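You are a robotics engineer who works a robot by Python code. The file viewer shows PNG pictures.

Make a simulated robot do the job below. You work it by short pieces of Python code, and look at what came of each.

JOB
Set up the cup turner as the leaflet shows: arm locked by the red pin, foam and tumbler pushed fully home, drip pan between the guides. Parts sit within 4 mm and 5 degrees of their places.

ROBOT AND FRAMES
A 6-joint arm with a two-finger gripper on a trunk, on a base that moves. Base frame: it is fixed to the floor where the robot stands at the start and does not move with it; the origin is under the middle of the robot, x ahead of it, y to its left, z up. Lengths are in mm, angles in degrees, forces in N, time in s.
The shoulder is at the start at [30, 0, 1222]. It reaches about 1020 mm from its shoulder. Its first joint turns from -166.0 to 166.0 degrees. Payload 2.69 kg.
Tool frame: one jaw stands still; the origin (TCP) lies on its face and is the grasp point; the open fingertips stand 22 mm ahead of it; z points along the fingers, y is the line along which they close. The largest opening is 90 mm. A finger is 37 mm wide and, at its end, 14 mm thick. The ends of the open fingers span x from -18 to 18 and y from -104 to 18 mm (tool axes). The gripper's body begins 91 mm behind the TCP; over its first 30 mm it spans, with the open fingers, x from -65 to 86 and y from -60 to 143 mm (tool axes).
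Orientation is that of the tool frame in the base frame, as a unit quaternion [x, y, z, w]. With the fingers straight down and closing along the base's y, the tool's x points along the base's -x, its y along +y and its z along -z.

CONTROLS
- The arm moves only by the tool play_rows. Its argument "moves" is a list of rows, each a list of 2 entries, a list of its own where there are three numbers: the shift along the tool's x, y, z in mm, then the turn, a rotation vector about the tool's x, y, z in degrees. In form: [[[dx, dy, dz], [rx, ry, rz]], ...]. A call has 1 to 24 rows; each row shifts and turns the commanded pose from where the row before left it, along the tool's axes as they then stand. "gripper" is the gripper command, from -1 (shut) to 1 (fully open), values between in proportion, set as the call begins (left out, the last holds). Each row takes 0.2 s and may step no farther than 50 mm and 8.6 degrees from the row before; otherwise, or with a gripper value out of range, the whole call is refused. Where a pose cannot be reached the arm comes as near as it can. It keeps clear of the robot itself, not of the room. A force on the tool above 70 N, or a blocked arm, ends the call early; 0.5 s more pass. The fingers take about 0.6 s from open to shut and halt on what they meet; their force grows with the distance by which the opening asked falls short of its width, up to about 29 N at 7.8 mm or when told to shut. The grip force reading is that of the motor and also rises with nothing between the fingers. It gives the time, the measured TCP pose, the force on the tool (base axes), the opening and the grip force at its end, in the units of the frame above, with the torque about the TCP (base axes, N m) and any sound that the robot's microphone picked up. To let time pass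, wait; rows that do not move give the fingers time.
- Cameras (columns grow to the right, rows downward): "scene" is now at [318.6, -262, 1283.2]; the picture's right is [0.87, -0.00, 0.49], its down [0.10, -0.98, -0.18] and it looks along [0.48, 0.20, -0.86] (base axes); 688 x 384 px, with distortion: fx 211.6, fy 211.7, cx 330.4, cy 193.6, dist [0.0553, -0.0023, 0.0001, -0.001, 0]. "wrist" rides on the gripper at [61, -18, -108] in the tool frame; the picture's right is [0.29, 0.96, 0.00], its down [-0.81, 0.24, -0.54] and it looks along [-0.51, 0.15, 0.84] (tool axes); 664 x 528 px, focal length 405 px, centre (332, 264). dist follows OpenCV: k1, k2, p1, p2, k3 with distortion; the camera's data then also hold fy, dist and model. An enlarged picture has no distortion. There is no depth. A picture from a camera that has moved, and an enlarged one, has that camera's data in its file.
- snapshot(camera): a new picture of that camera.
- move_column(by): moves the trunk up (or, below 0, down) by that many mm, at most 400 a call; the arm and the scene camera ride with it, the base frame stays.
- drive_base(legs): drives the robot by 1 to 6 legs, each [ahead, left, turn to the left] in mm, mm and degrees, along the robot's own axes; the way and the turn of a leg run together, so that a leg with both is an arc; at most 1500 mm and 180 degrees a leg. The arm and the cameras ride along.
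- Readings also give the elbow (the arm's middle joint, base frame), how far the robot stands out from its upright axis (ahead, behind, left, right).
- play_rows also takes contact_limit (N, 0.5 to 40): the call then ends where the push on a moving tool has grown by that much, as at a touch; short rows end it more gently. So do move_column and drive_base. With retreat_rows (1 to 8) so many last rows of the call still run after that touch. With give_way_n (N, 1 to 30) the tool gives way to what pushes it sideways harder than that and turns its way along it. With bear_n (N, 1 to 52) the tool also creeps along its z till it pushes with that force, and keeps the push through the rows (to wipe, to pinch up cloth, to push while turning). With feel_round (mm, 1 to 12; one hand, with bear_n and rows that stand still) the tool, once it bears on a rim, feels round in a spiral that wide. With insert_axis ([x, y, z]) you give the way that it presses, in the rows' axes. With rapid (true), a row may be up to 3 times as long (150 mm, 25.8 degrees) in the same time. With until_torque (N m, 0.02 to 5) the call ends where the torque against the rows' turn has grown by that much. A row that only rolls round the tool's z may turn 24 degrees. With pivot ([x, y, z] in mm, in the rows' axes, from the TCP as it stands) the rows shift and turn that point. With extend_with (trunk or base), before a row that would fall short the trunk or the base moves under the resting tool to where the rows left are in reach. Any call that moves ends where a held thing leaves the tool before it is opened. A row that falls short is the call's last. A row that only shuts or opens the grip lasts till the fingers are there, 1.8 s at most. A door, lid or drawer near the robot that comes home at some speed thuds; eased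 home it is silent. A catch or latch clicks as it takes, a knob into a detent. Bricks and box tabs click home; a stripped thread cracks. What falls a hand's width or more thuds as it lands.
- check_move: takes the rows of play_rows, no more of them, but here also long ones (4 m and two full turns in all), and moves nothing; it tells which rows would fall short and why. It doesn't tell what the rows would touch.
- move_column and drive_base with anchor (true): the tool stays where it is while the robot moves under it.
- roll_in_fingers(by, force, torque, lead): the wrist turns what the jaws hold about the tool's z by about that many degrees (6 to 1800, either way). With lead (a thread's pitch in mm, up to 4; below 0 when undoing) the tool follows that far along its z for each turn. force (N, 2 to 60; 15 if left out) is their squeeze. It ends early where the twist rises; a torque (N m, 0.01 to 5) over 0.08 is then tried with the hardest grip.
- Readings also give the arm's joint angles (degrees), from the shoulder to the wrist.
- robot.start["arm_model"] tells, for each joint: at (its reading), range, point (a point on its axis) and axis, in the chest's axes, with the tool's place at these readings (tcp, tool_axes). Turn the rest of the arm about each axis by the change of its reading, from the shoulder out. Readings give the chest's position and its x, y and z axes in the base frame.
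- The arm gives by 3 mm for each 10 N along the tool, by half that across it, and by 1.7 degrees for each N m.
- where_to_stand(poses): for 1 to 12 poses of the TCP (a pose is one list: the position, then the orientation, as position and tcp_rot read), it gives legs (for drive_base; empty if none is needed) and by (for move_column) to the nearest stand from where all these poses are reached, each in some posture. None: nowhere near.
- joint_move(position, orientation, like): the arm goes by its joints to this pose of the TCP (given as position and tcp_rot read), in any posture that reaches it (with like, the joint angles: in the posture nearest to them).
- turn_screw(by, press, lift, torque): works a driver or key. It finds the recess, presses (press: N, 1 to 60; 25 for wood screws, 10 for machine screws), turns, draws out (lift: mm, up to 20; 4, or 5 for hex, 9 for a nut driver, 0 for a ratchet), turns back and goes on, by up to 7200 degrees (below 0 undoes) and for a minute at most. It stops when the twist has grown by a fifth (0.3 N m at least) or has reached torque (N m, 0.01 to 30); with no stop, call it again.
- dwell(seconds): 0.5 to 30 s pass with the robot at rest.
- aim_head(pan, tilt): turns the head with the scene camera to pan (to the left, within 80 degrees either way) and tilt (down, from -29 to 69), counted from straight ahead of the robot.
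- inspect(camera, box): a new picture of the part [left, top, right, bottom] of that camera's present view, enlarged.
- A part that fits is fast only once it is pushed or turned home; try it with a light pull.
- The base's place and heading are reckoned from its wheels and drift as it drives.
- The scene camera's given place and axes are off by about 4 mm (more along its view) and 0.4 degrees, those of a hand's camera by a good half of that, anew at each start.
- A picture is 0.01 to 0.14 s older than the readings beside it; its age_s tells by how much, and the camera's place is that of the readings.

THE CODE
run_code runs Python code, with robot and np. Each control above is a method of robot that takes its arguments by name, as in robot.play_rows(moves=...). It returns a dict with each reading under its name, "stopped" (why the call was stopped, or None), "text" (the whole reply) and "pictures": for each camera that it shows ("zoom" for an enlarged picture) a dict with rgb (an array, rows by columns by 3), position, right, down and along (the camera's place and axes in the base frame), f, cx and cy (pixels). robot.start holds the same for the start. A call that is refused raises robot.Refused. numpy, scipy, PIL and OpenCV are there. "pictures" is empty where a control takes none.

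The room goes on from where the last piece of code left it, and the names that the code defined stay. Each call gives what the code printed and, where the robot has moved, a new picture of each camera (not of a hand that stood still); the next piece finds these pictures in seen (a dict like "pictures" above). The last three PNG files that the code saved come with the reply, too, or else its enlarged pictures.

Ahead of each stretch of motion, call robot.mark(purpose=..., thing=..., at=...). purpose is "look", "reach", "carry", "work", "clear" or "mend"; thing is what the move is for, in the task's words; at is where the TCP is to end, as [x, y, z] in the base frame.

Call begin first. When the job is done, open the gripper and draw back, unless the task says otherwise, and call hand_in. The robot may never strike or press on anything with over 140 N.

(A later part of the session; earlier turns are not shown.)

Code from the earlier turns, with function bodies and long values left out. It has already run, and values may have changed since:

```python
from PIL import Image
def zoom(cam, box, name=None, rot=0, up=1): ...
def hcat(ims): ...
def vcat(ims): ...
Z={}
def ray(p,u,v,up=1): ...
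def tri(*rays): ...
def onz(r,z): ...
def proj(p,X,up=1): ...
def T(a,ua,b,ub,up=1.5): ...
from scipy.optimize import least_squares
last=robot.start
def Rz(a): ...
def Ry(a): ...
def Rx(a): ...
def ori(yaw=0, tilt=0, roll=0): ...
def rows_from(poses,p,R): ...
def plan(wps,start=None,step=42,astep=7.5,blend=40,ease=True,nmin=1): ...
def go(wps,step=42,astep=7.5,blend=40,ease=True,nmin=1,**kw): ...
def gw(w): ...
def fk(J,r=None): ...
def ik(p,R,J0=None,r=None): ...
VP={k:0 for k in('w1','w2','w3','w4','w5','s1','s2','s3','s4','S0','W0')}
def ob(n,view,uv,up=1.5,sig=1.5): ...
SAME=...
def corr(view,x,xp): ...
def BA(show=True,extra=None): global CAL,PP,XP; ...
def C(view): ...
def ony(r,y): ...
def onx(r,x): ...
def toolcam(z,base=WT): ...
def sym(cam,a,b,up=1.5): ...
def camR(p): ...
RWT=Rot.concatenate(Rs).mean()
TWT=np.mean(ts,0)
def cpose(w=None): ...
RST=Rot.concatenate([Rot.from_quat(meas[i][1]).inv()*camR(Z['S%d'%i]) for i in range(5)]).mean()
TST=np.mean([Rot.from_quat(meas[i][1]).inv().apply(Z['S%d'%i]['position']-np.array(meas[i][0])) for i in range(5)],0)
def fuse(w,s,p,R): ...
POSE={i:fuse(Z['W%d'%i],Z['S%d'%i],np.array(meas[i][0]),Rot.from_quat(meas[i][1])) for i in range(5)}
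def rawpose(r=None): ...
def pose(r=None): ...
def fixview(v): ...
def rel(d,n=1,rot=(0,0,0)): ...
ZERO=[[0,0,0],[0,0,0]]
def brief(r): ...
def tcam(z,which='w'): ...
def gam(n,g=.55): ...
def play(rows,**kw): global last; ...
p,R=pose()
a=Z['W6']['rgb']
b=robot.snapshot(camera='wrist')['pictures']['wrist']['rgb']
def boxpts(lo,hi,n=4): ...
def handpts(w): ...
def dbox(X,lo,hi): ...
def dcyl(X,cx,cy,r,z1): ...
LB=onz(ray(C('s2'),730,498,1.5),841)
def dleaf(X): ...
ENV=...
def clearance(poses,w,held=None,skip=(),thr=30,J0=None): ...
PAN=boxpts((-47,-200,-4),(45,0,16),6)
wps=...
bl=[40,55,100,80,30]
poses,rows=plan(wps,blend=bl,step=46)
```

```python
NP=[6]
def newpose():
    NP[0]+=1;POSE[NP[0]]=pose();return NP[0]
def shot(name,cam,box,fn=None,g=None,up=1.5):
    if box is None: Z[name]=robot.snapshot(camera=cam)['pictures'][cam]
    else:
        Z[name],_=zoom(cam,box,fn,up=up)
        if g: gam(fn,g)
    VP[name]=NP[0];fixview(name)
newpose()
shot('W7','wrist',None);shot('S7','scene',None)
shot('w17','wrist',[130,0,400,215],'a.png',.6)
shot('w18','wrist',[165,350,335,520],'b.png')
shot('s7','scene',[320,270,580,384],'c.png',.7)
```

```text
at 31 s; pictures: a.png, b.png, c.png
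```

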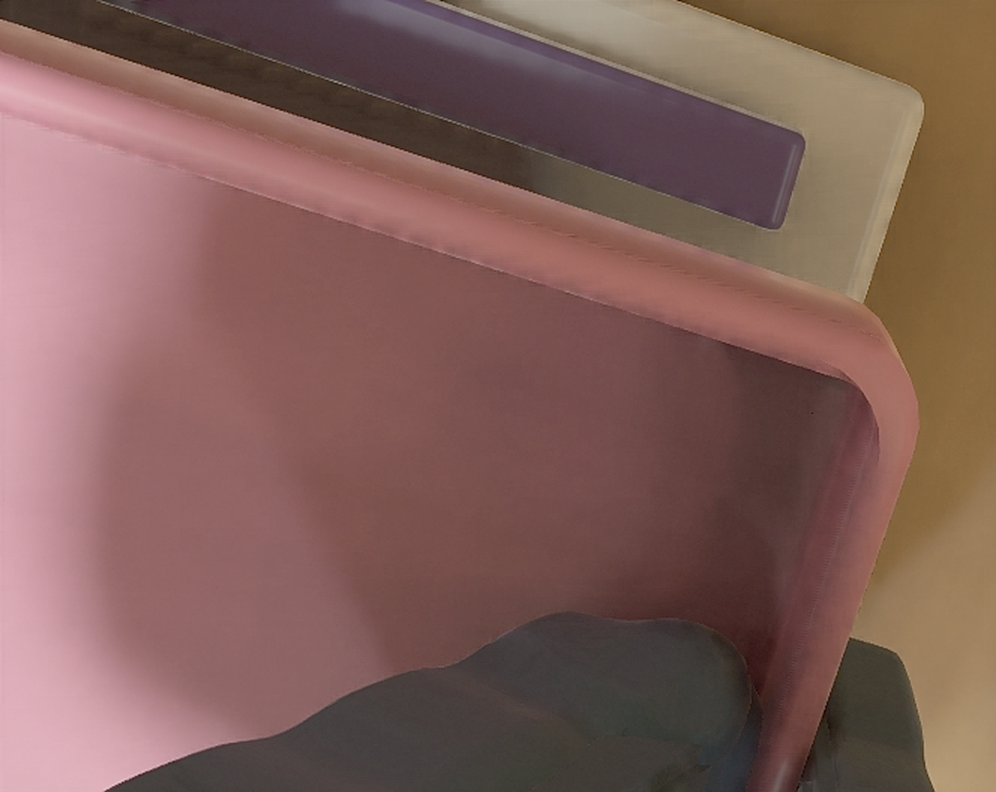

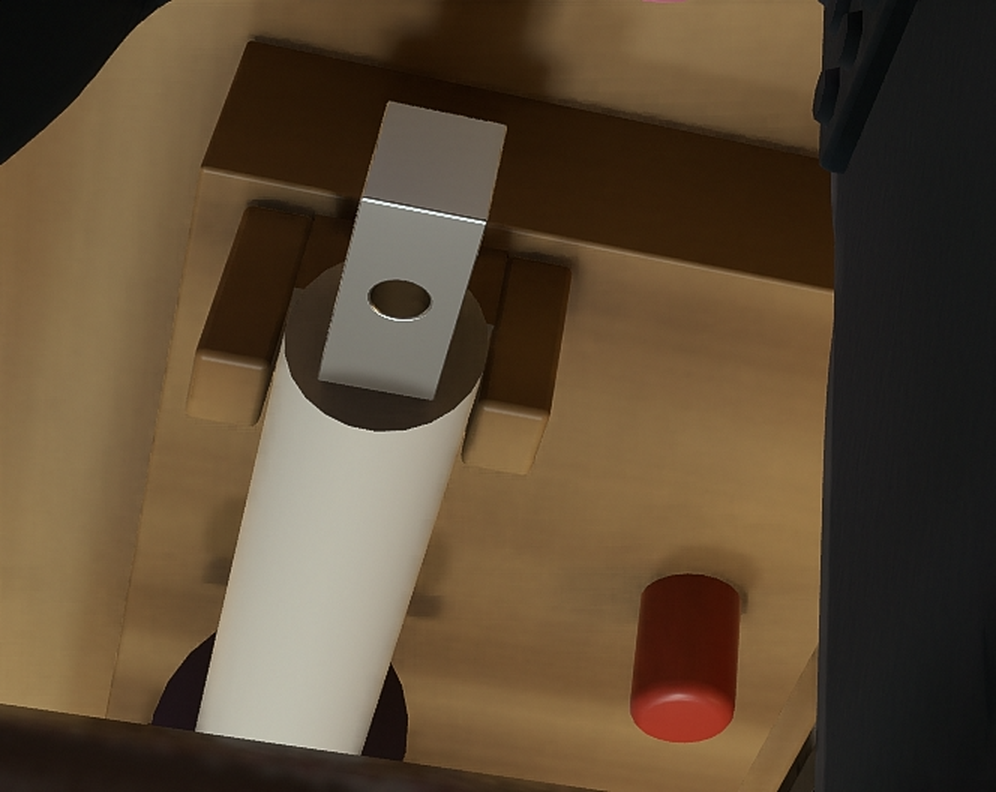

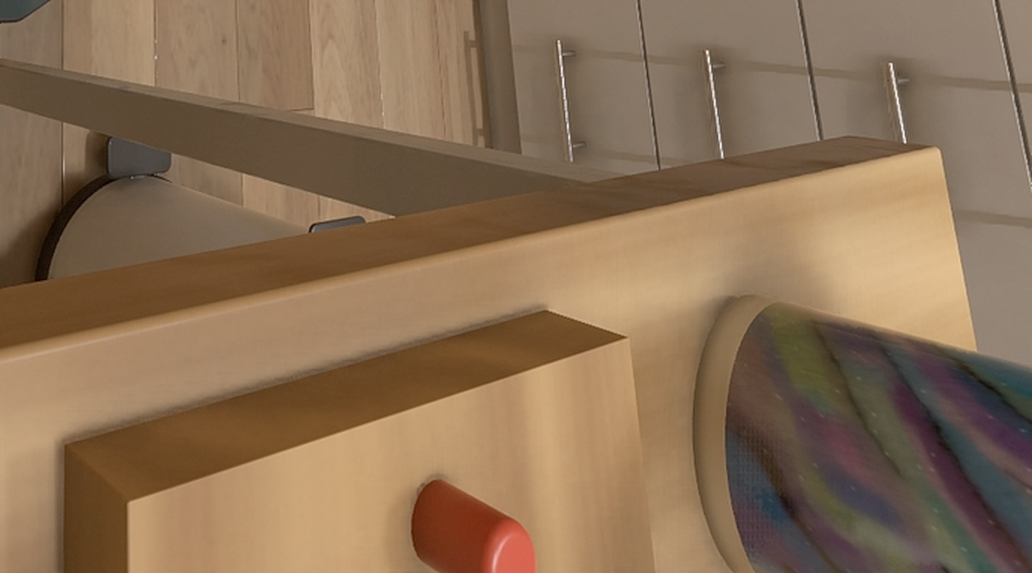

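```python
EX=lambda X:[(X['tabE3'][2]-838.5)/1.5]
ob('armhole','w18',(400,300));ob('pintop','w18',(682,714),sig=3);ob('board1','s7',(129,501),sig=2);ob('board2','s7',(627,337),sig=2);ob('tabNL','s7',(940,149),sig=3)
ob('plate_nr','w17',(922,92),sig=4);ob('guide_nr_out','w17',(805,135),sig=3);ob('tabNR','W7',(571,42),1,1)
ob('tangTa','w18',(486,222));ob('tangTa','s2',(526,513));ob('tangTa','s3',(273,34));ob('tangTb','w18',(362,199));ob('tangTb','s2',(558,512));ob('tangTb','s3',(313,32))
ob('tangSa','w18',(434,400));ob('tangSb','w18',(318,379));ob('tangSa','w2',(188,428));ob('tangSb','w2',(168,476))
ob('tangBa','w18',(507,125));ob('tangBb','w18',(388,101))
SAME+=[(2,['armhole','tangTa','tangTb','tangSa','tangSb'],.2),(1,['tangTa','tangBa'],.2),(1,['tangTb','tangBb'],.2)]
BA(['tang','arm','pin','board','guide','plate','sock','dot','tabN'],extra=EX)
c=C('w17');zp=PP['plate_nr'][2]
print('guide in bottom',onz(ray(c,110,3,1.5),zp),onz(ray(c,765,229,1.5),zp),'out top',onz(ray(c,440,2,1.5),zp+9.5),onz(ray(c,795,131,1.5),zp+9.5))
print('plate edge',onz(ray(c,922,120,1.5),zp-.5),onz(ray(c,866,300,1.5),zp-.5))
zr=pose()[0][2]+3.5
print('pan inner rim',onz(ray(c,0,116,1.5),zr-1.5),onz(ray(c,830,374,1.5),zr-1.5),'outer bottom',onz(ray(c,0,18,1.5),zr-18),onz(ray(c,840,293,1.5),zr-18),'end',onz(ray(c,915,450,1.5),zr-1.5),onz(ray(c,800,788,1.5),zr-1.5))
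print('far outer',onz(ray(C('W7'),215,333),zr-.5),onz(ray(C('W7'),280,349.5),zr-.5))
c=C('s3');print('guides s3',[onz(ray(c,*uv,1.5),zp+9.5).round(1).tolist() for uv in[(250,161),(780,97),(220,483),(780,343),(788,200)]])
```

```text
cost 22.446221195392116 cal [-2.06 -1.43 -6.45 -0.36 -0.15 -0.22 -1.09  0.44  0.96 -0.15 -0.    0.1 ] sd [0.97 0.9  1.22 0.11 0.1  0.11 0.64 0.86 1.2  0.08 0.08 0.1 ]
poses {0: [0.03, -0.07, 0.17, -0.01, -0.01, -0.01], 1: [0.03, -0.09, -0.21, -0.01, -0.01, -0.03], 2: [0.02, 0.22, 0.18, 0.02, -0.0, 0.04], 3: [-0.13, -0.03, -0.08, -0.0, 0.01, -0.0], 4: [0.11, -0.11, -0.07, -0.01, -0.0, -0.0], 5: [-0.08, 0.08, 0.06, 0.01, 0.0, 0.0], 7: [0.03, 0.0, -0.03, -0.01, 0.0, -0.0]}
outliers []
armhole [ 362.48 -311.94  884.89] [0.5 0.6 1.4]
board1 [ 293.32 -291.    857.05] [0.6 0.6 1.6]
board2 [ 294.2  -152.22  857.25] [0.7 0.9 1.5]
dotL [ 626.35 -377.28  847.97] [1.  0.8 1.7]
dotR [ 626.33 -457.36  847.93] [1.  0.8 1.7]
guide_fl [ 567.32 -363.1   857.45] [1.  0.7 1.7]
guide_fr [ 566.74 -469.92  857.42] [1.  0.8 1.6]
guide_nl_in [ 356.35 -369.33  857.46] [0.6 0.6 1.6]
guide_nr_out [ 355.79 -468.84  857.5 ] [0.6 0.6 1.6]
pintop [ 313.06 -222.09  873.57] [0.7 0.7 1.4]
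plate_fl [ 769.99 -358.25  847.99] [1.1 1.  1.6]
plate_fr [ 770.09 -476.75  847.9 ] [1.8 1.2 1.7]
plate_nl [ 346.48 -356.44  847.86] [0.6 0.6 1.6]
plate_nr [ 346.08 -474.63  847.73] [0.6 0.6 1.6]
sock_btL [ 681.96 -403.63  939.52] [1.4 0.8 1.7]
sock_btR [ 682.02 -430.69  939.51] [1.4 0.8 1.7]
sock_fbL [ 646.71 -403.5   911.82] [1.2 0.8 1.8]
sock_fbR [ 646.99 -430.8   911.8 ] [1.2 0.8 1.8]
sock_ftL [ 646.61 -403.29  939.47] [1.2 0.8 1.7]
sock_ftR [ 646.92 -430.65  939.45] [1.2 0.8 1.7]
sockhole [ 661.49 -417.26  939.49] [1.3 0.8 1.7]
tabNL [278.42 105.97 838.27] [1.2 1.2 1.4]
tabNR [ 278.06 -489.31  838.2 ] [0.9 0.7 1.4]
tangBa [ 356.54 -325.61  873.01] [0.6 0.6 1.4]
tangBb [ 368.4  -325.73  873.09] [0.5 0.6 1.4]
tangSa [ 356.7  -296.97  884.89] [0.6 0.6 1.4]
tangSb [ 368.51 -297.07  884.89] [0.6 0.6 1.4]
tangTa [ 356.6  -325.61  884.84] [0.5 0.6 1.4]
tangTb [ 368.29 -325.73  884.95] [0.5 0.6 1.4]
guide in bottom [ 416.15 -460.39  847.73] [ 356.43 -460.    847.73] out top [ 387.19 -469.22  857.23] [ 356.65 -468.87  857.23]
plate edge [ 345.44 -472.55  847.23] [ 345.31 -456.9   847.23]
pan inner rim [ 405.69 -457.33  896.42] [ 351.89 -457.89  896.42] outer bottom [ 412.43 -460.53  879.92] [ 351.2  -460.79  879.92] end [ 344.69 -454.89  896.42] [ 344.33 -428.13  896.42]
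far outer [ 374.23 -372.04  897.42] [ 350.89 -370.82  897.42]
guides s3 [[356.2, -369.3, 857.2], [557.1, -370.1, 857.2], [355.8, -463.0, 857.2], [557.4, -462.3, 857.2], [561.0, -410.1, 857.2]]
at 31 s; pictures: none, as the robot has not moved
```

```python
play(rel((-2.8,-0.2,-18),3,rot=(0,0,-0.55)))
play(rel((0,0,-9),4)+rel((0,0,-7),6),contact_limit=3.5)
print(pose()[0])
```

```text
t 32.2 stop None | p [ 341.2 -418.8  875.5] z [-0.003, 0.0, -1.0] y [-1.0, 0.004, 0.003] | F [-0.6, -0.1, -1.0] M [-0.01, 0.08, 0.0] w 2.8 g 26.5 | J [53.3, 50.9, 0.0, 106.9, -0.2, 22.2, -142.8] chestz 1222.4 {}
t 33.5 stop stopped in row 4: the force on the tool changed by as much as was asked; the commanded pose now lies on the row's line, as far along as the tool got | p [ 341.3 -419.5  872.8] z [0.0, 0.0, -1.0] y [-1.0, 0.006, 0.0] | F [0.2, 0.5, -0.5] M [-0.06, 0.08, 0.03] w 2.8 g 26.3 | J [53.4, 51.4, 0.0, 106.5, -0.2, 22.0, -142.8] chestz 1222.3 {'stopped in row 4': "the force on the tool changed by as much as was asked; the commanded pose now lies on the row's line, as far along as the tool got"}
[ 341.41 -419.16  872.13]
at 34 s; pictures: scene, wrist
```

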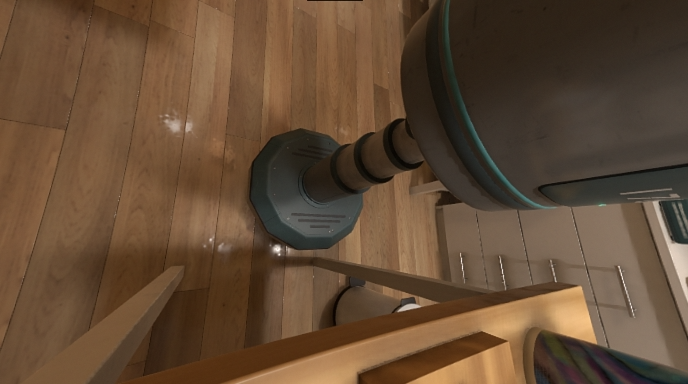

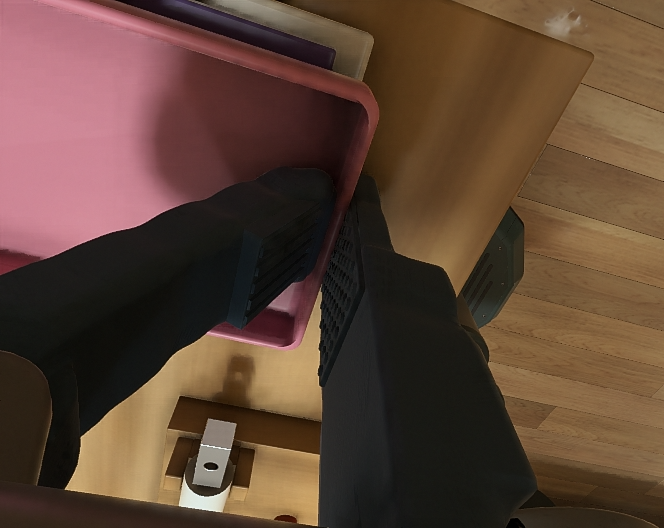

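```python
newpose();shot('w19','wrist',[40,0,400,140],'a.png',.6)
```

```text
at 34 s; pictures: a.png
```

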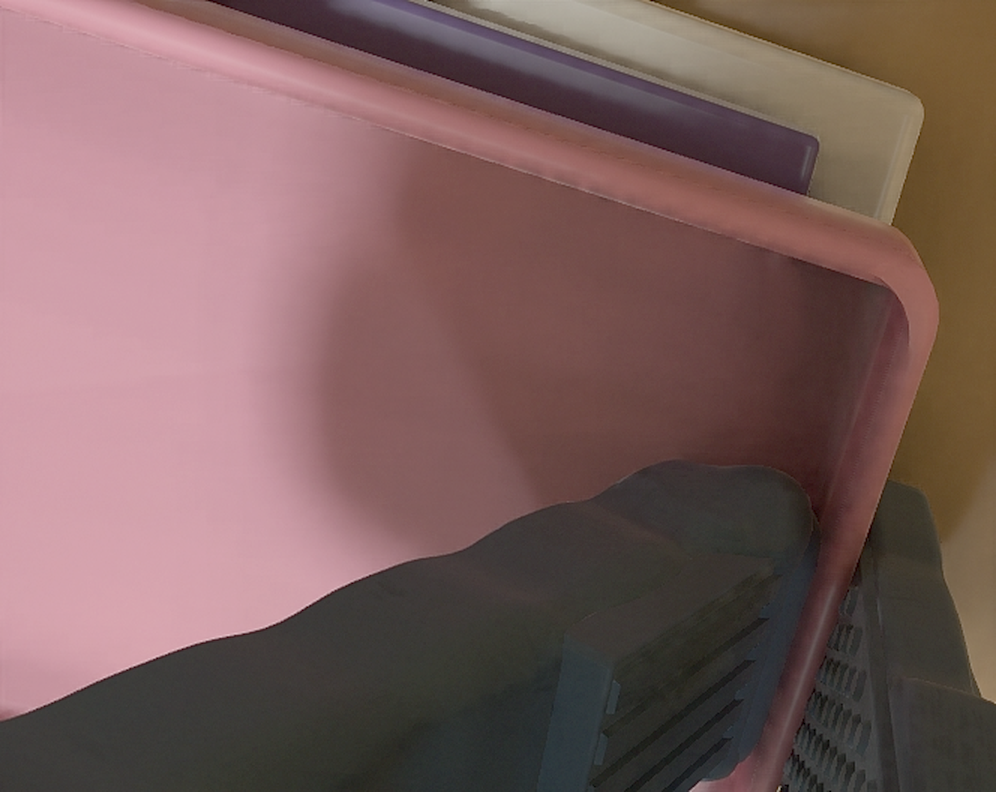

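```python
c=C('w19')
print('guide outer',onz(ray(c,412,1,1.5),857.2),onz(ray(c,812,135,1.5),857.2))
print('pan bottom',onz(ray(c,212,1,1.5),858),onz(ray(c,500,98,1.5),858),onz(ray(c,806,194,1.5),858))
print('plate edge',onz(ray(c,922,115,1.5),847.5))
```

```text
guide outer [ 394.63 -469.42  857.2 ] [ 356.16 -469.24  857.2 ]
pan bottom [ 411.96 -464.36  858.  ] [ 385.61 -463.98  858.  ] [ 355.29 -464.15  858.  ]
plate edge [ 345.39 -473.49  847.5 ]
at 34 s; pictures: none, as the robot has not moved
```

```python
play(rel((0.3,3.0,1.0),2)+rel((0,0,-7),3)+rel((0,0,-6),6),contact_limit=3.5)
print(pose()[0])
```

```text
t 35.9 stop stopped in row 9: the force on the tool changed by as much as was asked; the commanded pose now lies on the row's line, as far along as the tool got | p [ 341.6 -416.9  863.9] z [0.0, 0.0, -1.0] y [-1.0, 0.006, 0.0] | F [0.4, -0.1, -0.4] M [0.01, 0.08, -0.04] w 2.8 g 25.8 | J [53.2, 52.1, 0.0, 106.8, -0.2, 21.0, -142.7] chestz 1222.3 {'stopped in row 9': "the force on the tool changed by as much as was asked; the commanded pose now lies on the row's line, as far along as the tool got"}
[ 341.47 -416.33  864.16]
at 36 s; pictures: scene, wrist
```

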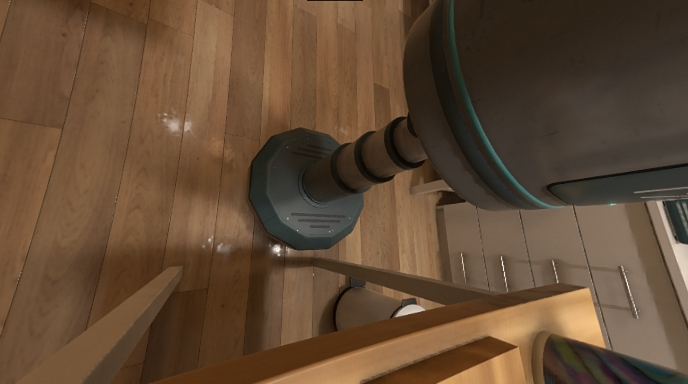

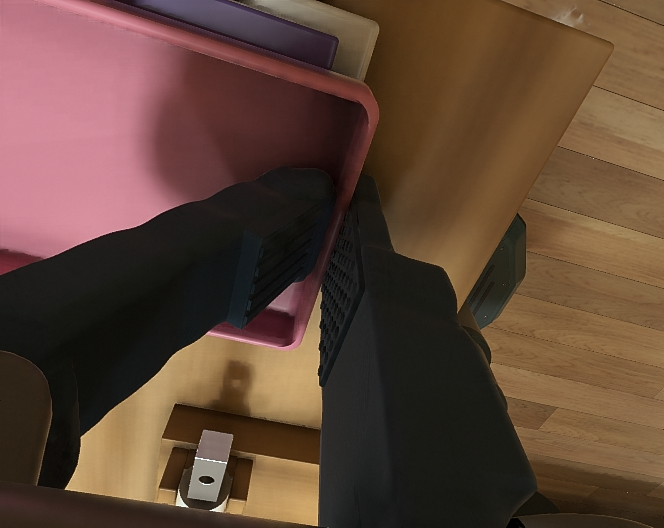

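```python
robot.mark(purpose='work',thing='drip pan',at=[362,-416,876])
play(rel((-0.5,0,12),2)+rel((13,0,0),3),gripper=gw(9))
play(rel((12,0,0),8),contact_limit=3)
print(pose()[0])
```

```text
t 37.2 stop None | p [ 354.8 -416.9  876.9] z [-0.003, 0.003, -1.0] y [-1.0, 0.006, 0.003] | F [0.1, 0.6, 0.1] M [0.02, 0.03, 0.03] w 8.2 g 0.0 | J [52.2, 51.1, 0.0, 105.6, -0.3, 23.3, -141.5] chestz 1222.4 {}
t 39.1 stop stopped in row 7: the force on the tool changed by as much as was asked; the commanded pose now lies on the row's line, as far along as the tool got | p [ 360.4 -415.6  876.4] z [-0.003, 0.003, -1.0] y [-1.0, 0.006, 0.003] | F [-0.8, 0.8, -0.1] M [0.01, 0.0, -0.01] w 8.2 g 0.1 | J [51.5, 51.5, 0.0, 105.0, -0.2, 23.5, -141.0] chestz 1222.4 {'stopped in row 7': "the force on the tool changed by as much as was asked; the commanded pose now lies on the row's line, as far along as the tool got"}
[ 360.61 -415.28  876.2 ]
at 39 s; pictures: scene, wrist
```

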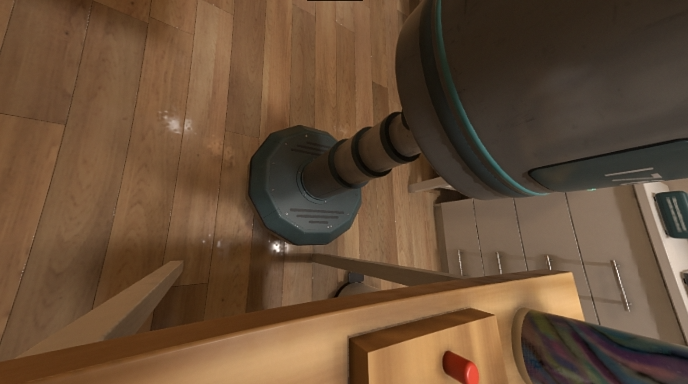

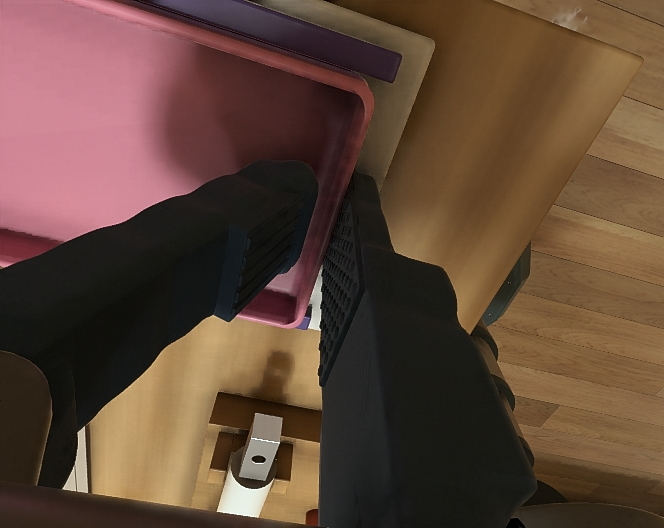

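```python
print(last['stands out'],last['position'])
c=C('s2')
for n,uv,z in [('collar near',(565,237),895),('collar far',(566,222),895),('collarL',(527,231),879),('collarR',(605,234),879),('end',(582,47),880),('rodL',(521,432),879),('rodR',(575,432),879),('rodL2',(556,65),879),('rodR2',(605,68),879),('post a',(500,386),883),('post b',(519,415),883),('post c',(530,112),883),('post d',(547,138),883)]: print(n,onz(ray(c,*uv,1.5),z))
print('post',tri(ray(C('w18'),549,413,1.5),ray(C('s2'),499,415,1.5),ray(C('w2'),246,376,1.5)),tri(ray(C('w18'),529,474,1.5),ray(C('s2'),501,386,1.5),ray(C('w2'),291,388,1.5)))
print('board far',onz(ray(C('w18'),203,168,1.5),857))
for n,a,b in [('hTL',(511,308),(383,423)),('hTR',(513,360),(342,416)),('hBL',(479,295),(389,391)),('hBR',(481,345),(349,384))]:
    print(n,tri(ray(C('s1'),*a,1.5),ray(C('w1'),*b,1.5)),onx(ray(C('s1'),*a,1.5),646.8),onx(ray(C('w1'),*b,1.5),646.8))
```

```text
[422.0, 270.0, 270.0, 503.0] [360.4, -415.6, 876.4]
collar near [ 361.13 -214.2   895.  ]
collar far [ 361.03 -207.83  895.  ]
collarL [ 347.6 -210.7  879. ]
collarR [ 379.66 -209.78  879.  ]
end [ 363.43 -124.96  880.  ]
rodL [ 352.34 -294.27  879.  ]
rodR [ 373.48 -295.05  879.  ]
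rodL2 [ 353.25 -134.98  879.  ]
rodR2 [ 374.22 -132.91  879.  ]
post a [ 342.51 -275.45  883.  ]
post b [ 350.63 -287.16  883.  ]
post c [ 344.1  -159.14  883.  ]
post d [ 351.85 -169.85  883.  ]
post (array([ 343.85, -287.27,  877.79]), [0.1, 0.32, 0.33]) (array([ 343.66, -276.05,  877.82]), [0.22, 0.58, 0.58])
board far [ 387.45 -290.06  857.  ]
hTL (array([ 644.63, -409.55,  934.18]), [0.12, 0.12]) [ 646.8  -410.52  932.03] [ 646.8  -409.49  932.17]
hTR (array([ 645.22, -422.96,  933.8 ]), [0.16, 0.16]) [ 646.8  -423.72  931.89] [ 646.8  -423.05  932.64]
hBL (array([ 645.95, -410.24,  919.63]), [0.49, 0.49]) [ 646.8  -410.64  919.37] [ 646.8  -410.07  918.25]
hBR (array([ 646.86, -423.67,  918.95]), [0.23, 0.23]) [ 646.8  -423.65  919.34] [ 646.8  -423.6   918.72]
at 39 s; pictures: none, as the robot has not moved
```

```python
ENV['posts']=lambda X:np.minimum(dbox(X,(343,-287,838),(383,-276,878)),dbox(X,(344,-170,838),(384,-158,878)))
ENV['board']=lambda X:dbox(X,(293,-291,838),(388,-152,857))
ENV['pan']=lambda X:dbox(X,(361,-461,838),(560,-371,867))
robot.mark(purpose='reach',thing='arm',at=[352,-254,881.5])
wps=[((357,-415,922),ori(89.65)),((349,-254,925),ori(89.65)),((349,-254,900),ori(89.65))]
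clearance(plan(wps,blend=20,step=8)[0],29,skip=('pan','plate','table'))
go(wps,blend=[22,12],step=35,gripper=gw(30));print(pose()[0])
```

```text
[((4.0, 30), ('fix', 'posts')), ((4.8, 30), ('mov', 'posts')), ((21.0, 30), ('fix', 'board')), ((22.5, 30), ('mov', 'board'))]
Jmin [  38.54   38.33    0.    104.7    -0.03   10.33 -141.34    0.  ] 
Jmax [  51.69   51.47    0.    128.39    0.02   26.26 -128.16    0.  ] 
Jend [  38.54   41.7     0.    127.9    -0.02   10.33 -128.16    0.  ]
t 41.3 stop None | p [ 349.3 -254.7  900.3] z [-0.006, 0.003, -1.0] y [-1.0, 0.004, 0.006] | F [-0.3, 0.5, -0.8] M [-0.02, 0.0, -0.01] w 29.8 g 0.0 | J [38.6, 41.4, 0.0, 127.9, -0.3, 10.9, -128.0] chestz 1221.9 {}
[ 349.6  -254.42  900.16]
at 41 s; pictures: scene, wrist
```

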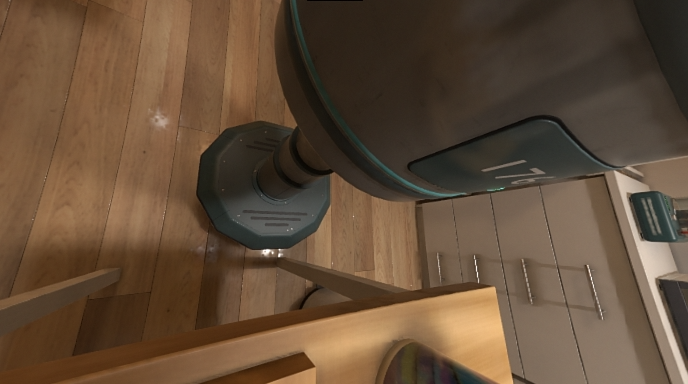

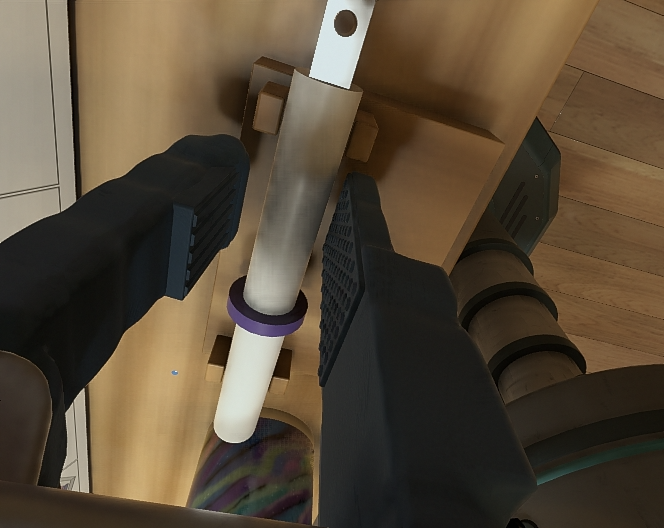

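```python
newpose();shot('W9','wrist',None);shot('S9','scene',None)
shot('w20','wrist',[260,0,410,120],'a.png');shot('w21','wrist',[150,270,340,470],'b.png',.8)
c=C('W9');print([(n,proj(c,PP[n])[0].round(1).tolist()) for n in('armhole','tangSa','tangSb','blue','board1')])
```

```text
[('armhole', [348.4, 19.9]), ('tangSa', [351.9, 85.9]), ('tangSb', [311.6, 72.7]), ('blue', [176.4, 371.4]), ('board1', [505.5, 141.2])]
at 41 s; pictures: a.png, b.png
```

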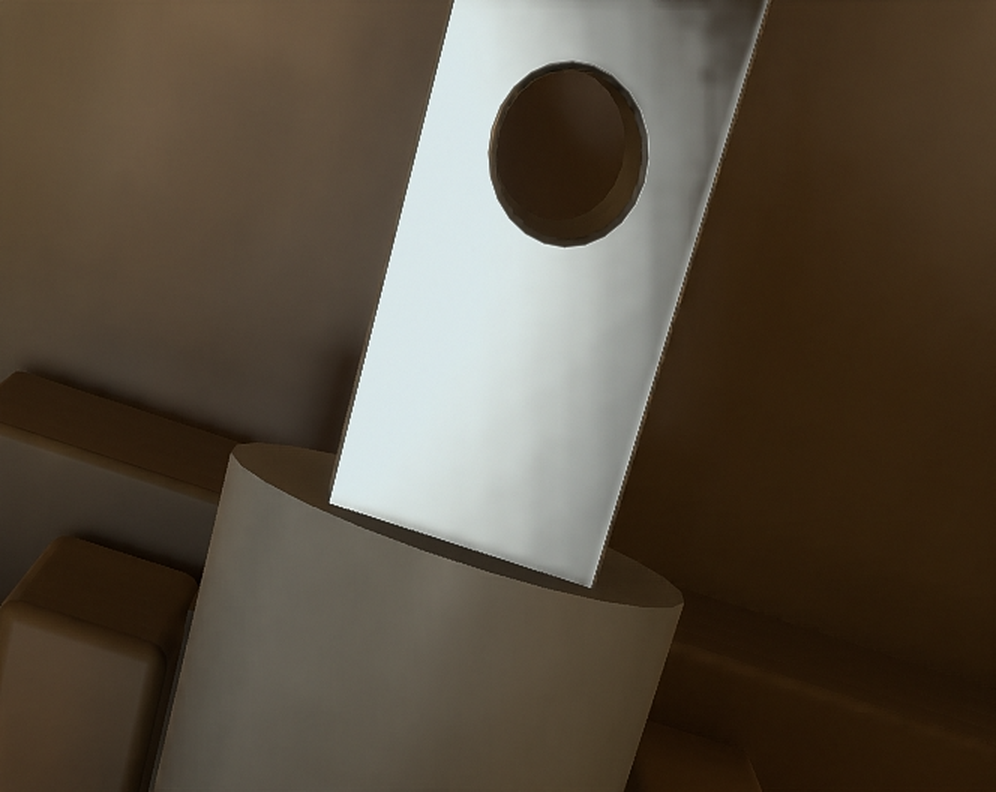

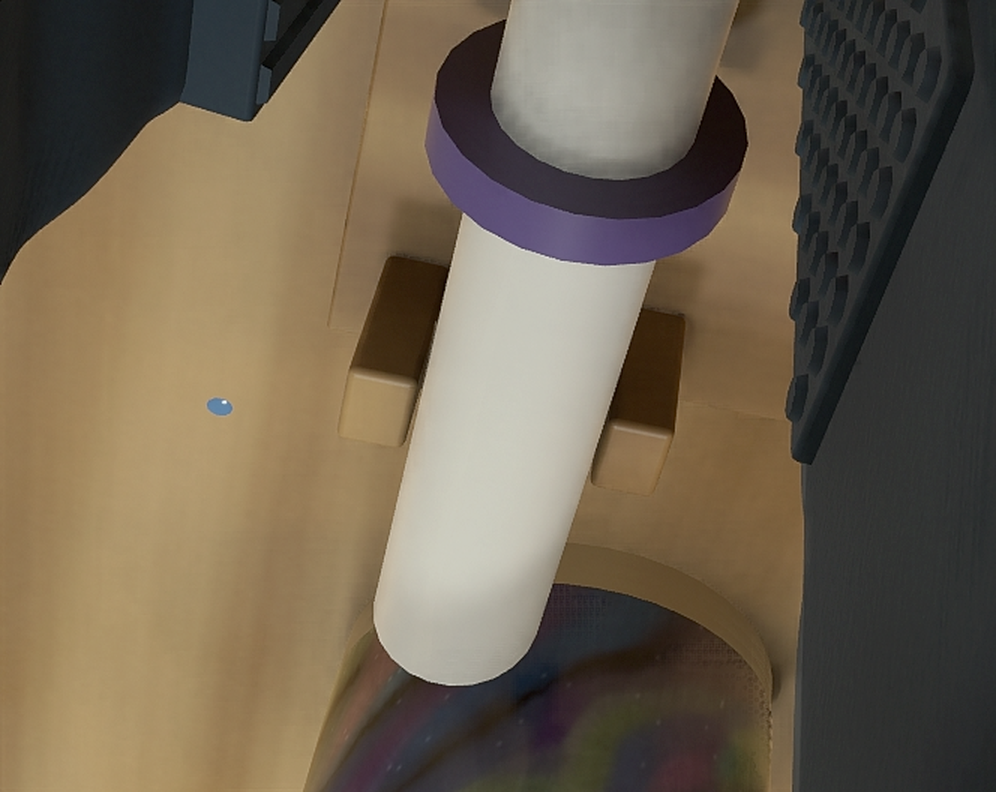

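```python
ob('armhole','w20',(568.5,154),sig=2);ob('tangSa','w20',(593,588),sig=2);ob('tangSb','w20',(328,502),sig=2);ob('blue','w21',(219.5,406));ob('board1','W9',(503.5,143),1,.8)
BA(['tang','arm','pin','board','sockh'],extra=EX)
def linedist(r,a,u):
    o,d=r;n=np.cross(d,u);return abs((o-a)@n)/np.linalg.norm(n)
def fitcyl(rays,a0,u0,r=None,fix=None):
    a0=np.array(a0,float);u0=np.array(u0,float);e1=np.cross(u0,[0,0,1.] if abs(u0[2])<.9 else [0,1.,0]);e1/=np.linalg.norm(e1);e2=np.cross(e1,u0)
    def un(x):
        u=u0+x[2]*e1+x[3]*e2;return a0+x[0]*e1+x[1]*e2,u/np.linalg.norm(u),(r if r else x[4])
    def f(x):
        a,u,rr=un(x);return [linedist(q,a,u)-rr for q in rays]+(list(fix(a,u)) if fix else [])+list(x[:4]*1e-4)
    s=least_squares(f,[0,0,0,0,np.mean([linedist(q,a0,u0) for q in rays])]);return un(s.x)+(np.abs(s.fun).max(),)
rays=[ray(C('w20'),*uv,1.5) for uv in[(229,465),(154,790),(682,608),(626,790)]]+[ray(C('w21'),*uv,1.5) for uv in[(509,3),(737,3),(461,216),(654,264),(376,595),(541,622)]]
print(fitcyl(rays,(363,-254,879),(0,1,0),fix=lambda a,u:[a[2]-879]),pose()[0],XP[NP[0]])
```

```text
cost 24.157169066412045 cal [-2.02 -1.76 -6.44 -0.36 -0.16 -0.2  -0.81  0.36  0.95 -0.15  0.01  0.13] sd [0.93 0.74 1.2  0.1  0.09 0.1  0.53 0.83 1.16 0.08 0.08 0.09]
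poses {0: [0.02, -0.07, 0.24, -0.01, -0.01, -0.02], 1: [0.01, -0.13, -0.2, -0.02, -0.0, -0.03], 2: [0.03, 0.21, 0.17, 0.02, -0.0, 0.04], 3: [-0.11, 0.01, -0.08, -0.0, 0.01, -0.0], 4: [0.12, -0.1, -0.07, -0.01, -0.0, -0.0], 5: [-0.08, 0.09, 0.07, 0.01, 0.0, 0.0], 7: [0.19, 0.3, 0.01, 0.0, -0.0, -0.01], 8: [0.0, -0.0, -0.0, 0.0, -0.0, 0.0], 9: [-0.17, -0.31, -0.12, -0.01, 0.01, 0.01]}
outliers []
armhole [ 362.46 -311.5   884.73] [0.5 0.4 1.3]
board1 [ 293.24 -290.64  857.04] [0.5 0.5 1.4]
board2 [ 294.2  -151.72  857.24] [0.6 0.8 1.4]
pintop [ 313.03 -221.64  873.52] [0.5 0.6 1.4]
sockhole [ 661.56 -417.08  939.35] [1.3 0.8 1.7]
tangBa [ 356.47 -325.21  872.86] [0.5 0.6 1.4]
tangBb [ 368.35 -325.33  872.94] [0.5 0.6 1.4]
tangSa [ 356.66 -296.48  884.73] [0.5 0.5 1.3]
tangSb [ 368.45 -296.56  884.72] [0.5 0.5 1.3]
tangTa [ 356.54 -325.21  884.69] [0.5 0.5 1.3]
tangTb [ 368.25 -325.33  884.8 ] [0.5 0.5 1.3]
(array([ 362.95, -254.  ,  879.  ]), array([0.01, 1.  , 0.  ]), np.float64(10.49721278821797), np.float64(0.14609755178839556)) [ 349.6  -254.42  900.16] [-0.17 -0.31 -0.12 -0.01  0.01  0.01]
at 41 s; pictures: none, as the robot has not moved
```

```python
go([((351,-254,881.7),ori(89.65))],step=8,gripper=gw(26));print(pose()[0],(pose()[1]*ori(89.65).inv()).as_rotvec(degrees=True))
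```

```text
t 42.4 stop None | p [ 350.7 -253.7  881.1] z [0.003, 0.003, -1.0] y [-1.0, 0.006, -0.003] | F [0.0, 0.5, 0.0] M [-0.03, 0.05, 0.02] w 26.0 g 0.0 | J [38.6, 44.1, 0.0, 127.2, 1.7, 8.5, -129.9] chestz 1221.9 {}
[ 350.63 -254.03  881.68] [ 0.18 -0.18  0.01]
at 42 s; pictures: scene, wrist
```

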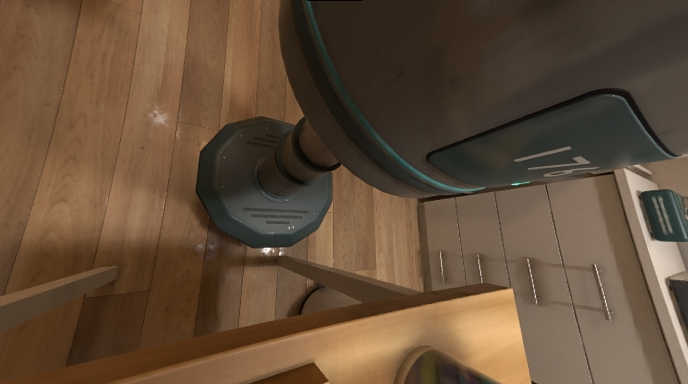

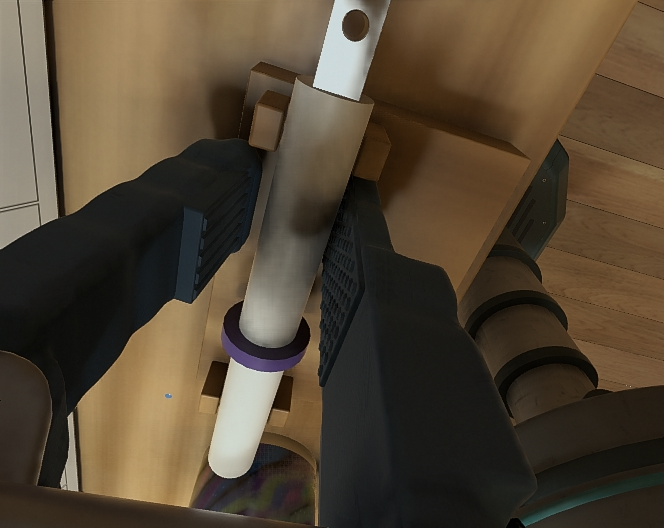

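```python
play(rel((1.7,0,0),1));print(pose()[0])
Z['wa0'],_=zoom('wrist',[280,0,420,115],'a.png',up=1.5)
play([ZERO],gripper=-1)
robot.mark(purpose='carry',thing='arm',at=[570,-427.5,928])
p,R=pose();go([(p+[0,0,32],R)],step=12)
Z['wa1'],_=zoom('wrist',[280,0,420,115],'b.png',up=1.5)
Z['wa2'],_=zoom('wrist',[170,290,340,490],'c.png',up=1.5)
```

```text
t 42.8 stop None | p [ 351.9 -252.8  881.3] z [0.004, 0.001, -1.0] y [-1.0, 0.008, -0.004] | F [-1.6, -0.3, 4.5] M [-0.08, 0.08, -0.05] w 26.0 g 0.1 | J [38.4, 44.2, 0.0, 127.0, 1.2, 8.6, -129.1] chestz 1222.0 {}
[ 352.49 -253.55  881.6 ]
t 43.6 stop None | p [ 354.  -252.8  881.8] z [-0.001, -0.004, -1.0] y [-1.0, 0.007, 0.001] | F [-1.5, -0.5, 4.2] M [0.01, 0.05, 0.01] w 18.7 g 29.5 | J [38.1, 44.2, 0.0, 127.0, -1.7, 8.5, -125.9] chestz 1221.9 {'mean force': [-1.95, -0.51, 4.76]}
t 44.8 stop None | p [ 352.6 -254.6  911.2] z [0.001, 0.001, -1.0] y [-1.0, 0.008, -0.001] | F [0.5, 0.7, -0.2] M [-0.02, 0.02, 0.0] w 18.7 g 28.7 | J [38.4, 39.5, 0.0, 128.2, 0.7, 12.1, -128.6] chestz 1221.9 {}
at 45 s; pictures: scene, wrist, a.png, b.png, c.png
```

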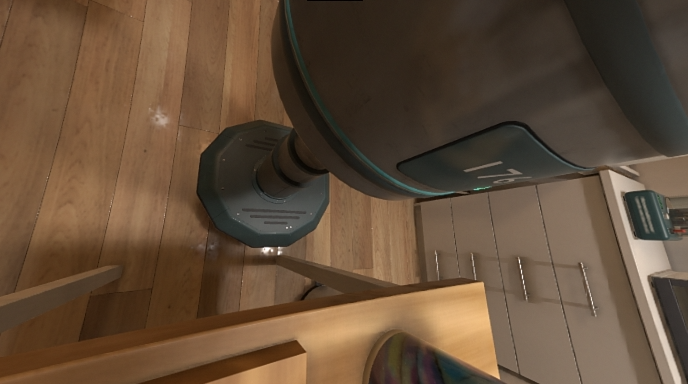

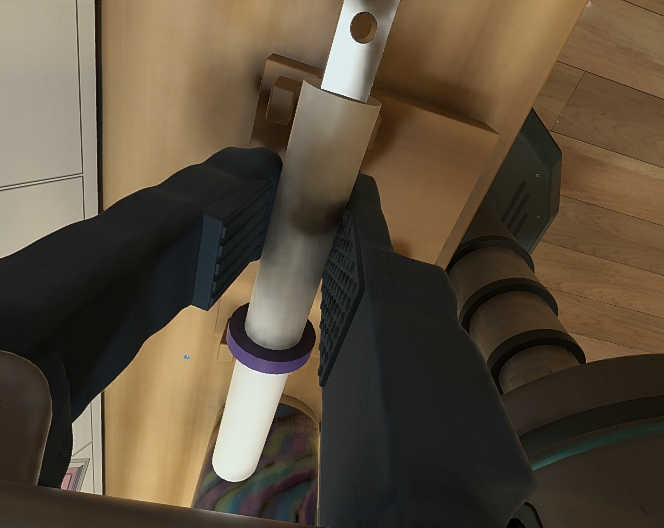

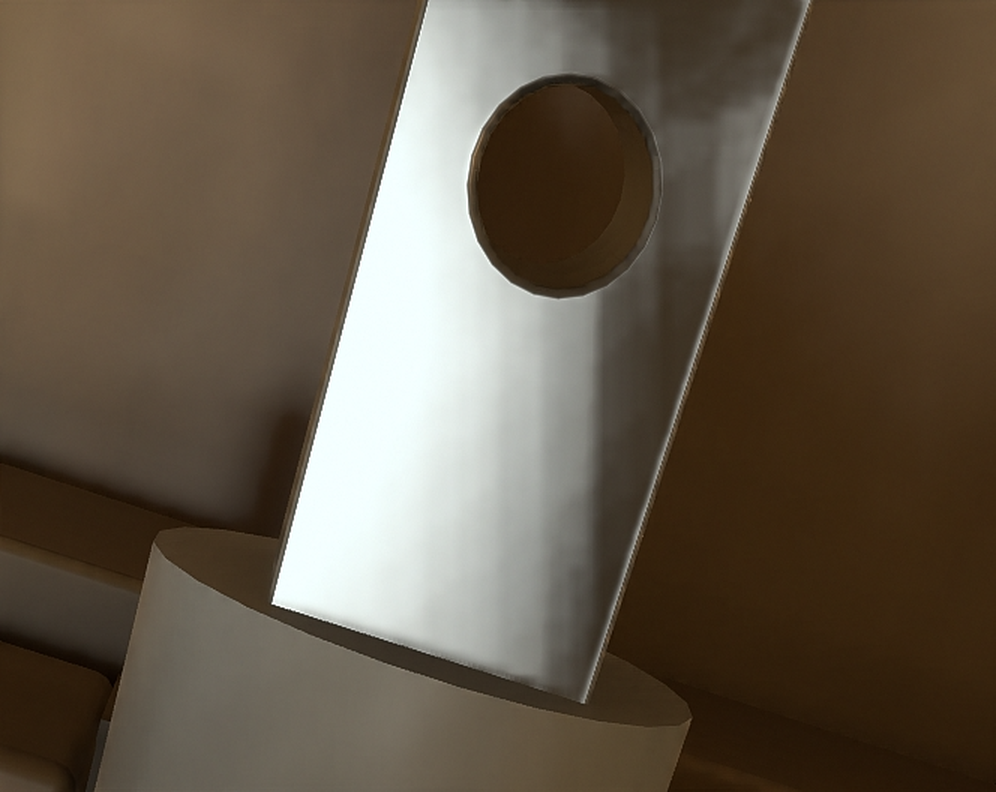

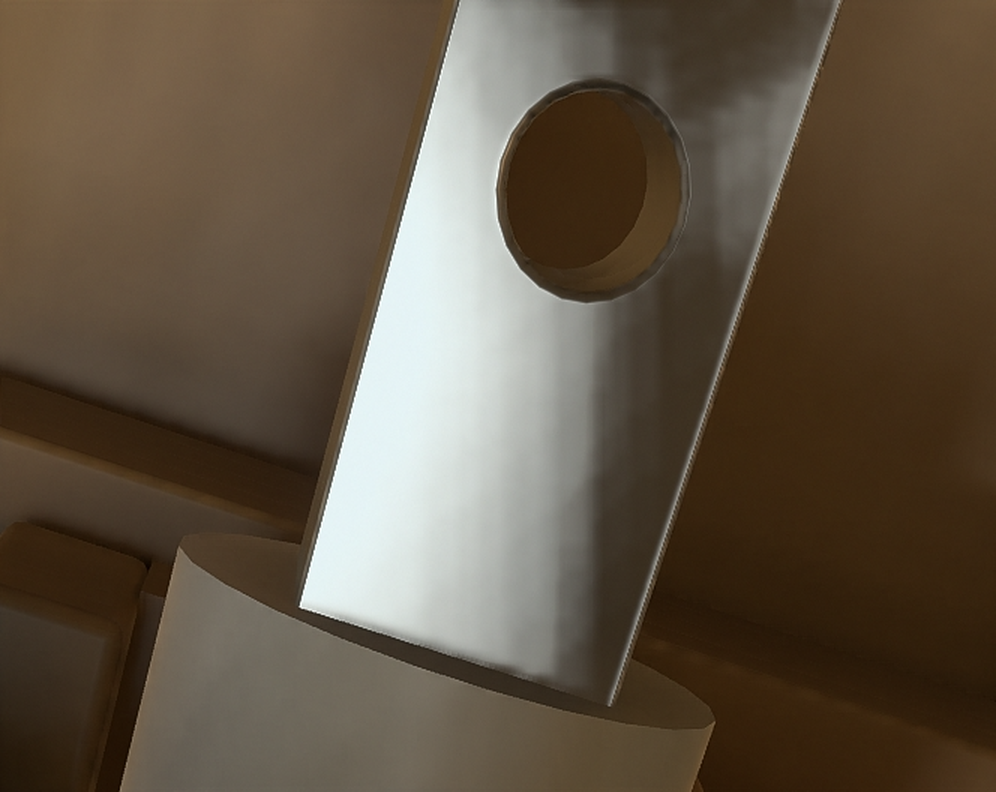

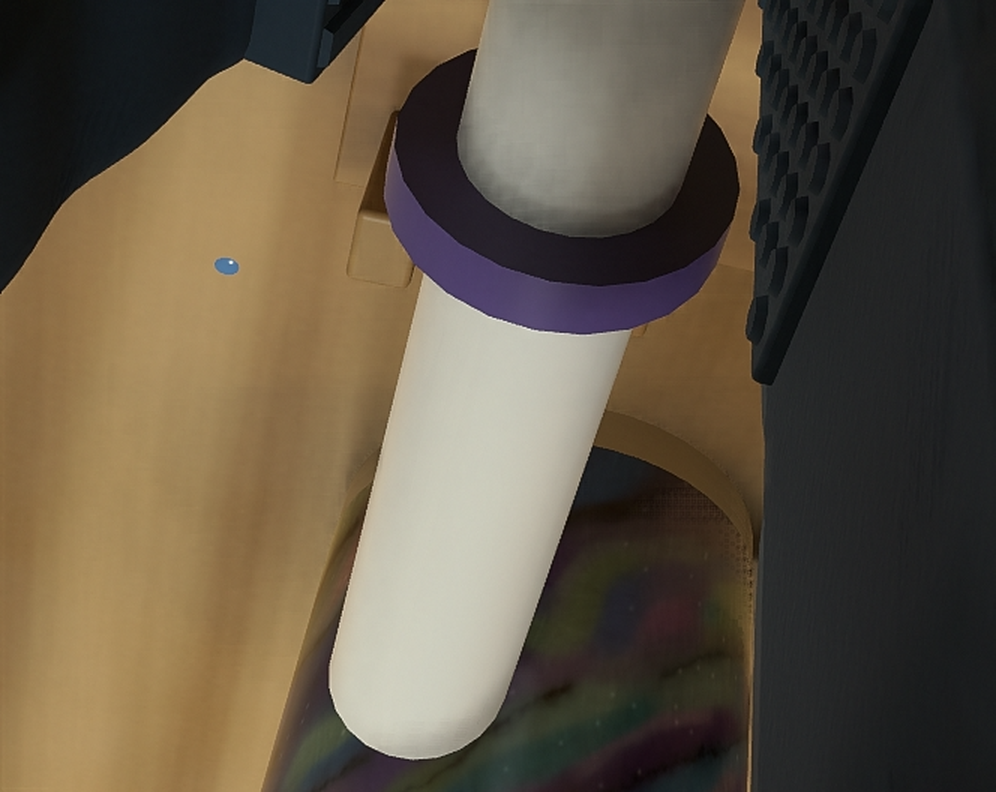

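```python
c1,c2=tcam(Z['wa1']),tcam(Z['wa2'])
rays=[ray(c1,*uv,1.5) for uv in[(175,560),(121,790),(714,728),(696,790)]]+[ray(c2,*uv,1.5) for uv in[(488,3),(741,3),(422,276),(630,332),(330,662),(507,697)]]
a,u,r,e=fitcyl(rays,(0,-10,3),(1,0,0),r=10.5);print(a,u,r,e)
ztop=a[2]+58*u[2]-5.9
print('hole',onz(ray(c1,593.5,190,1.5),ztop),'S',onz(ray(c1,299,607,1.5),ztop),onz(ray(c1,613,708,1.5),ztop),onz(ray(c1,457,1,1.5),ztop),onz(ray(c1,840,1,1.5),ztop))
ROD_a,ROD_u=a,u
ROD=np.r_[boxpts((-130,-21,-8),(43,1,14),8),boxpts((43,-16,-3),(72,-4,9),2),boxpts((-47,-26,-13),(-39,6,19),2)]
wpsA=[((362,-300,985),ori(70)),((425,-425,1020),ori(-15))]
wpsB=[((480,-440,1005),ori(-100)),((552,-427,945),ori(-180)),((564,-427,928),ori(-180))]
clearance(plan(wpsA+wpsB,blend=60,step=15,astep=3)[0],19,ROD,thr=45)
poses,rows=plan(wpsA,blend=60,step=45,astep=8.3);print(len(rows))
play(rows);print(pose()[0])
```

```text
[ 0.   -9.97  3.41] [1.   0.   0.01] 10.5 0.30585090247647173
hole [57.46 -9.85 -1.91] S [ 42.38 -15.69  -1.91] [42.36 -3.9  -1.91] [ 61.16 -15.74  -1.91] [64.66 -4.   -1.91]
[((11.0, 92), ('held', 'socket')), ((14.8, 22), ('held', 'leaf')), ((16.9, 0), ('fix', 'posts')), ((19.2, 81), ('wcam', 'leaf')), ((20.3, 0), ('mov', 'posts')), ((21.6, 84), ('body', 'leaf')), ((24.9, 0), ('held', 'posts')), ((26.0, 48), ('scam', 'leaf')), ((27.9, 87), ('mov', 'leaf')), ((37.8, 0), ('fix', 'board')), ((39.0, 92), ('fix', 'pan')), ((40.9, 0), ('held', 'board')), ((41.3, 0), ('mov', 'board')), ((42.0, 92), ('held', 'pan')), ((42.4, 92), ('mov', 'pan')), ((43.1, 0), ('held', 'tumbler'))]
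Jmin [  38.66   32.87    0.     69.72    0.05   13.17 -127.57    0.  ] 
Jmax [ 46.9   61.33   0.   127.35   0.68  48.91 141.31   0.  ] 
Jend [ 38.66  61.33   0.    69.72   0.05  48.91 141.31   0.  ]
15
t 48.1 stop None | p [ 426.2 -426.  1022.3] z [0.006, -0.001, -1.0] y [0.254, 0.967, 0.001] | F [0.6, -0.2, 0.3] M [0.01, 0.01, 0.0] w 18.7 g 28.8 | J [47.1, 39.9, 0.0, 96.9, 0.2, 42.7, -32.6] chestz 1221.9 {}
[ 426.71 -425.36 1021.27]
at 48 s; pictures: scene, wrist
```

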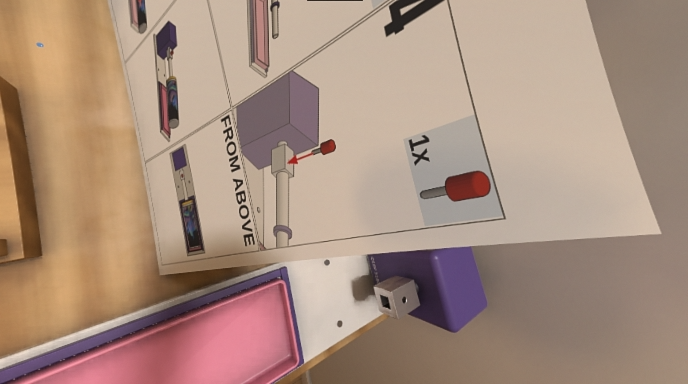

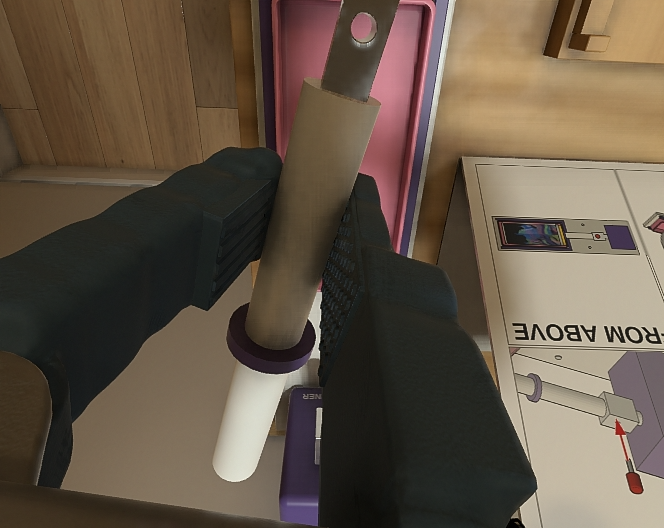

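```python
newpose();shot('W10','wrist',None);shot('S10','scene',None)
shot('s10','scene',[315,255,435,330],'a.png',.8)
shot('w22','wrist',[485,180,650,290],'b.png')
shot('s11','scene',[220,255,350,384],'c.png')
```

```text
at 48 s; pictures: a.png, b.png, c.png
```

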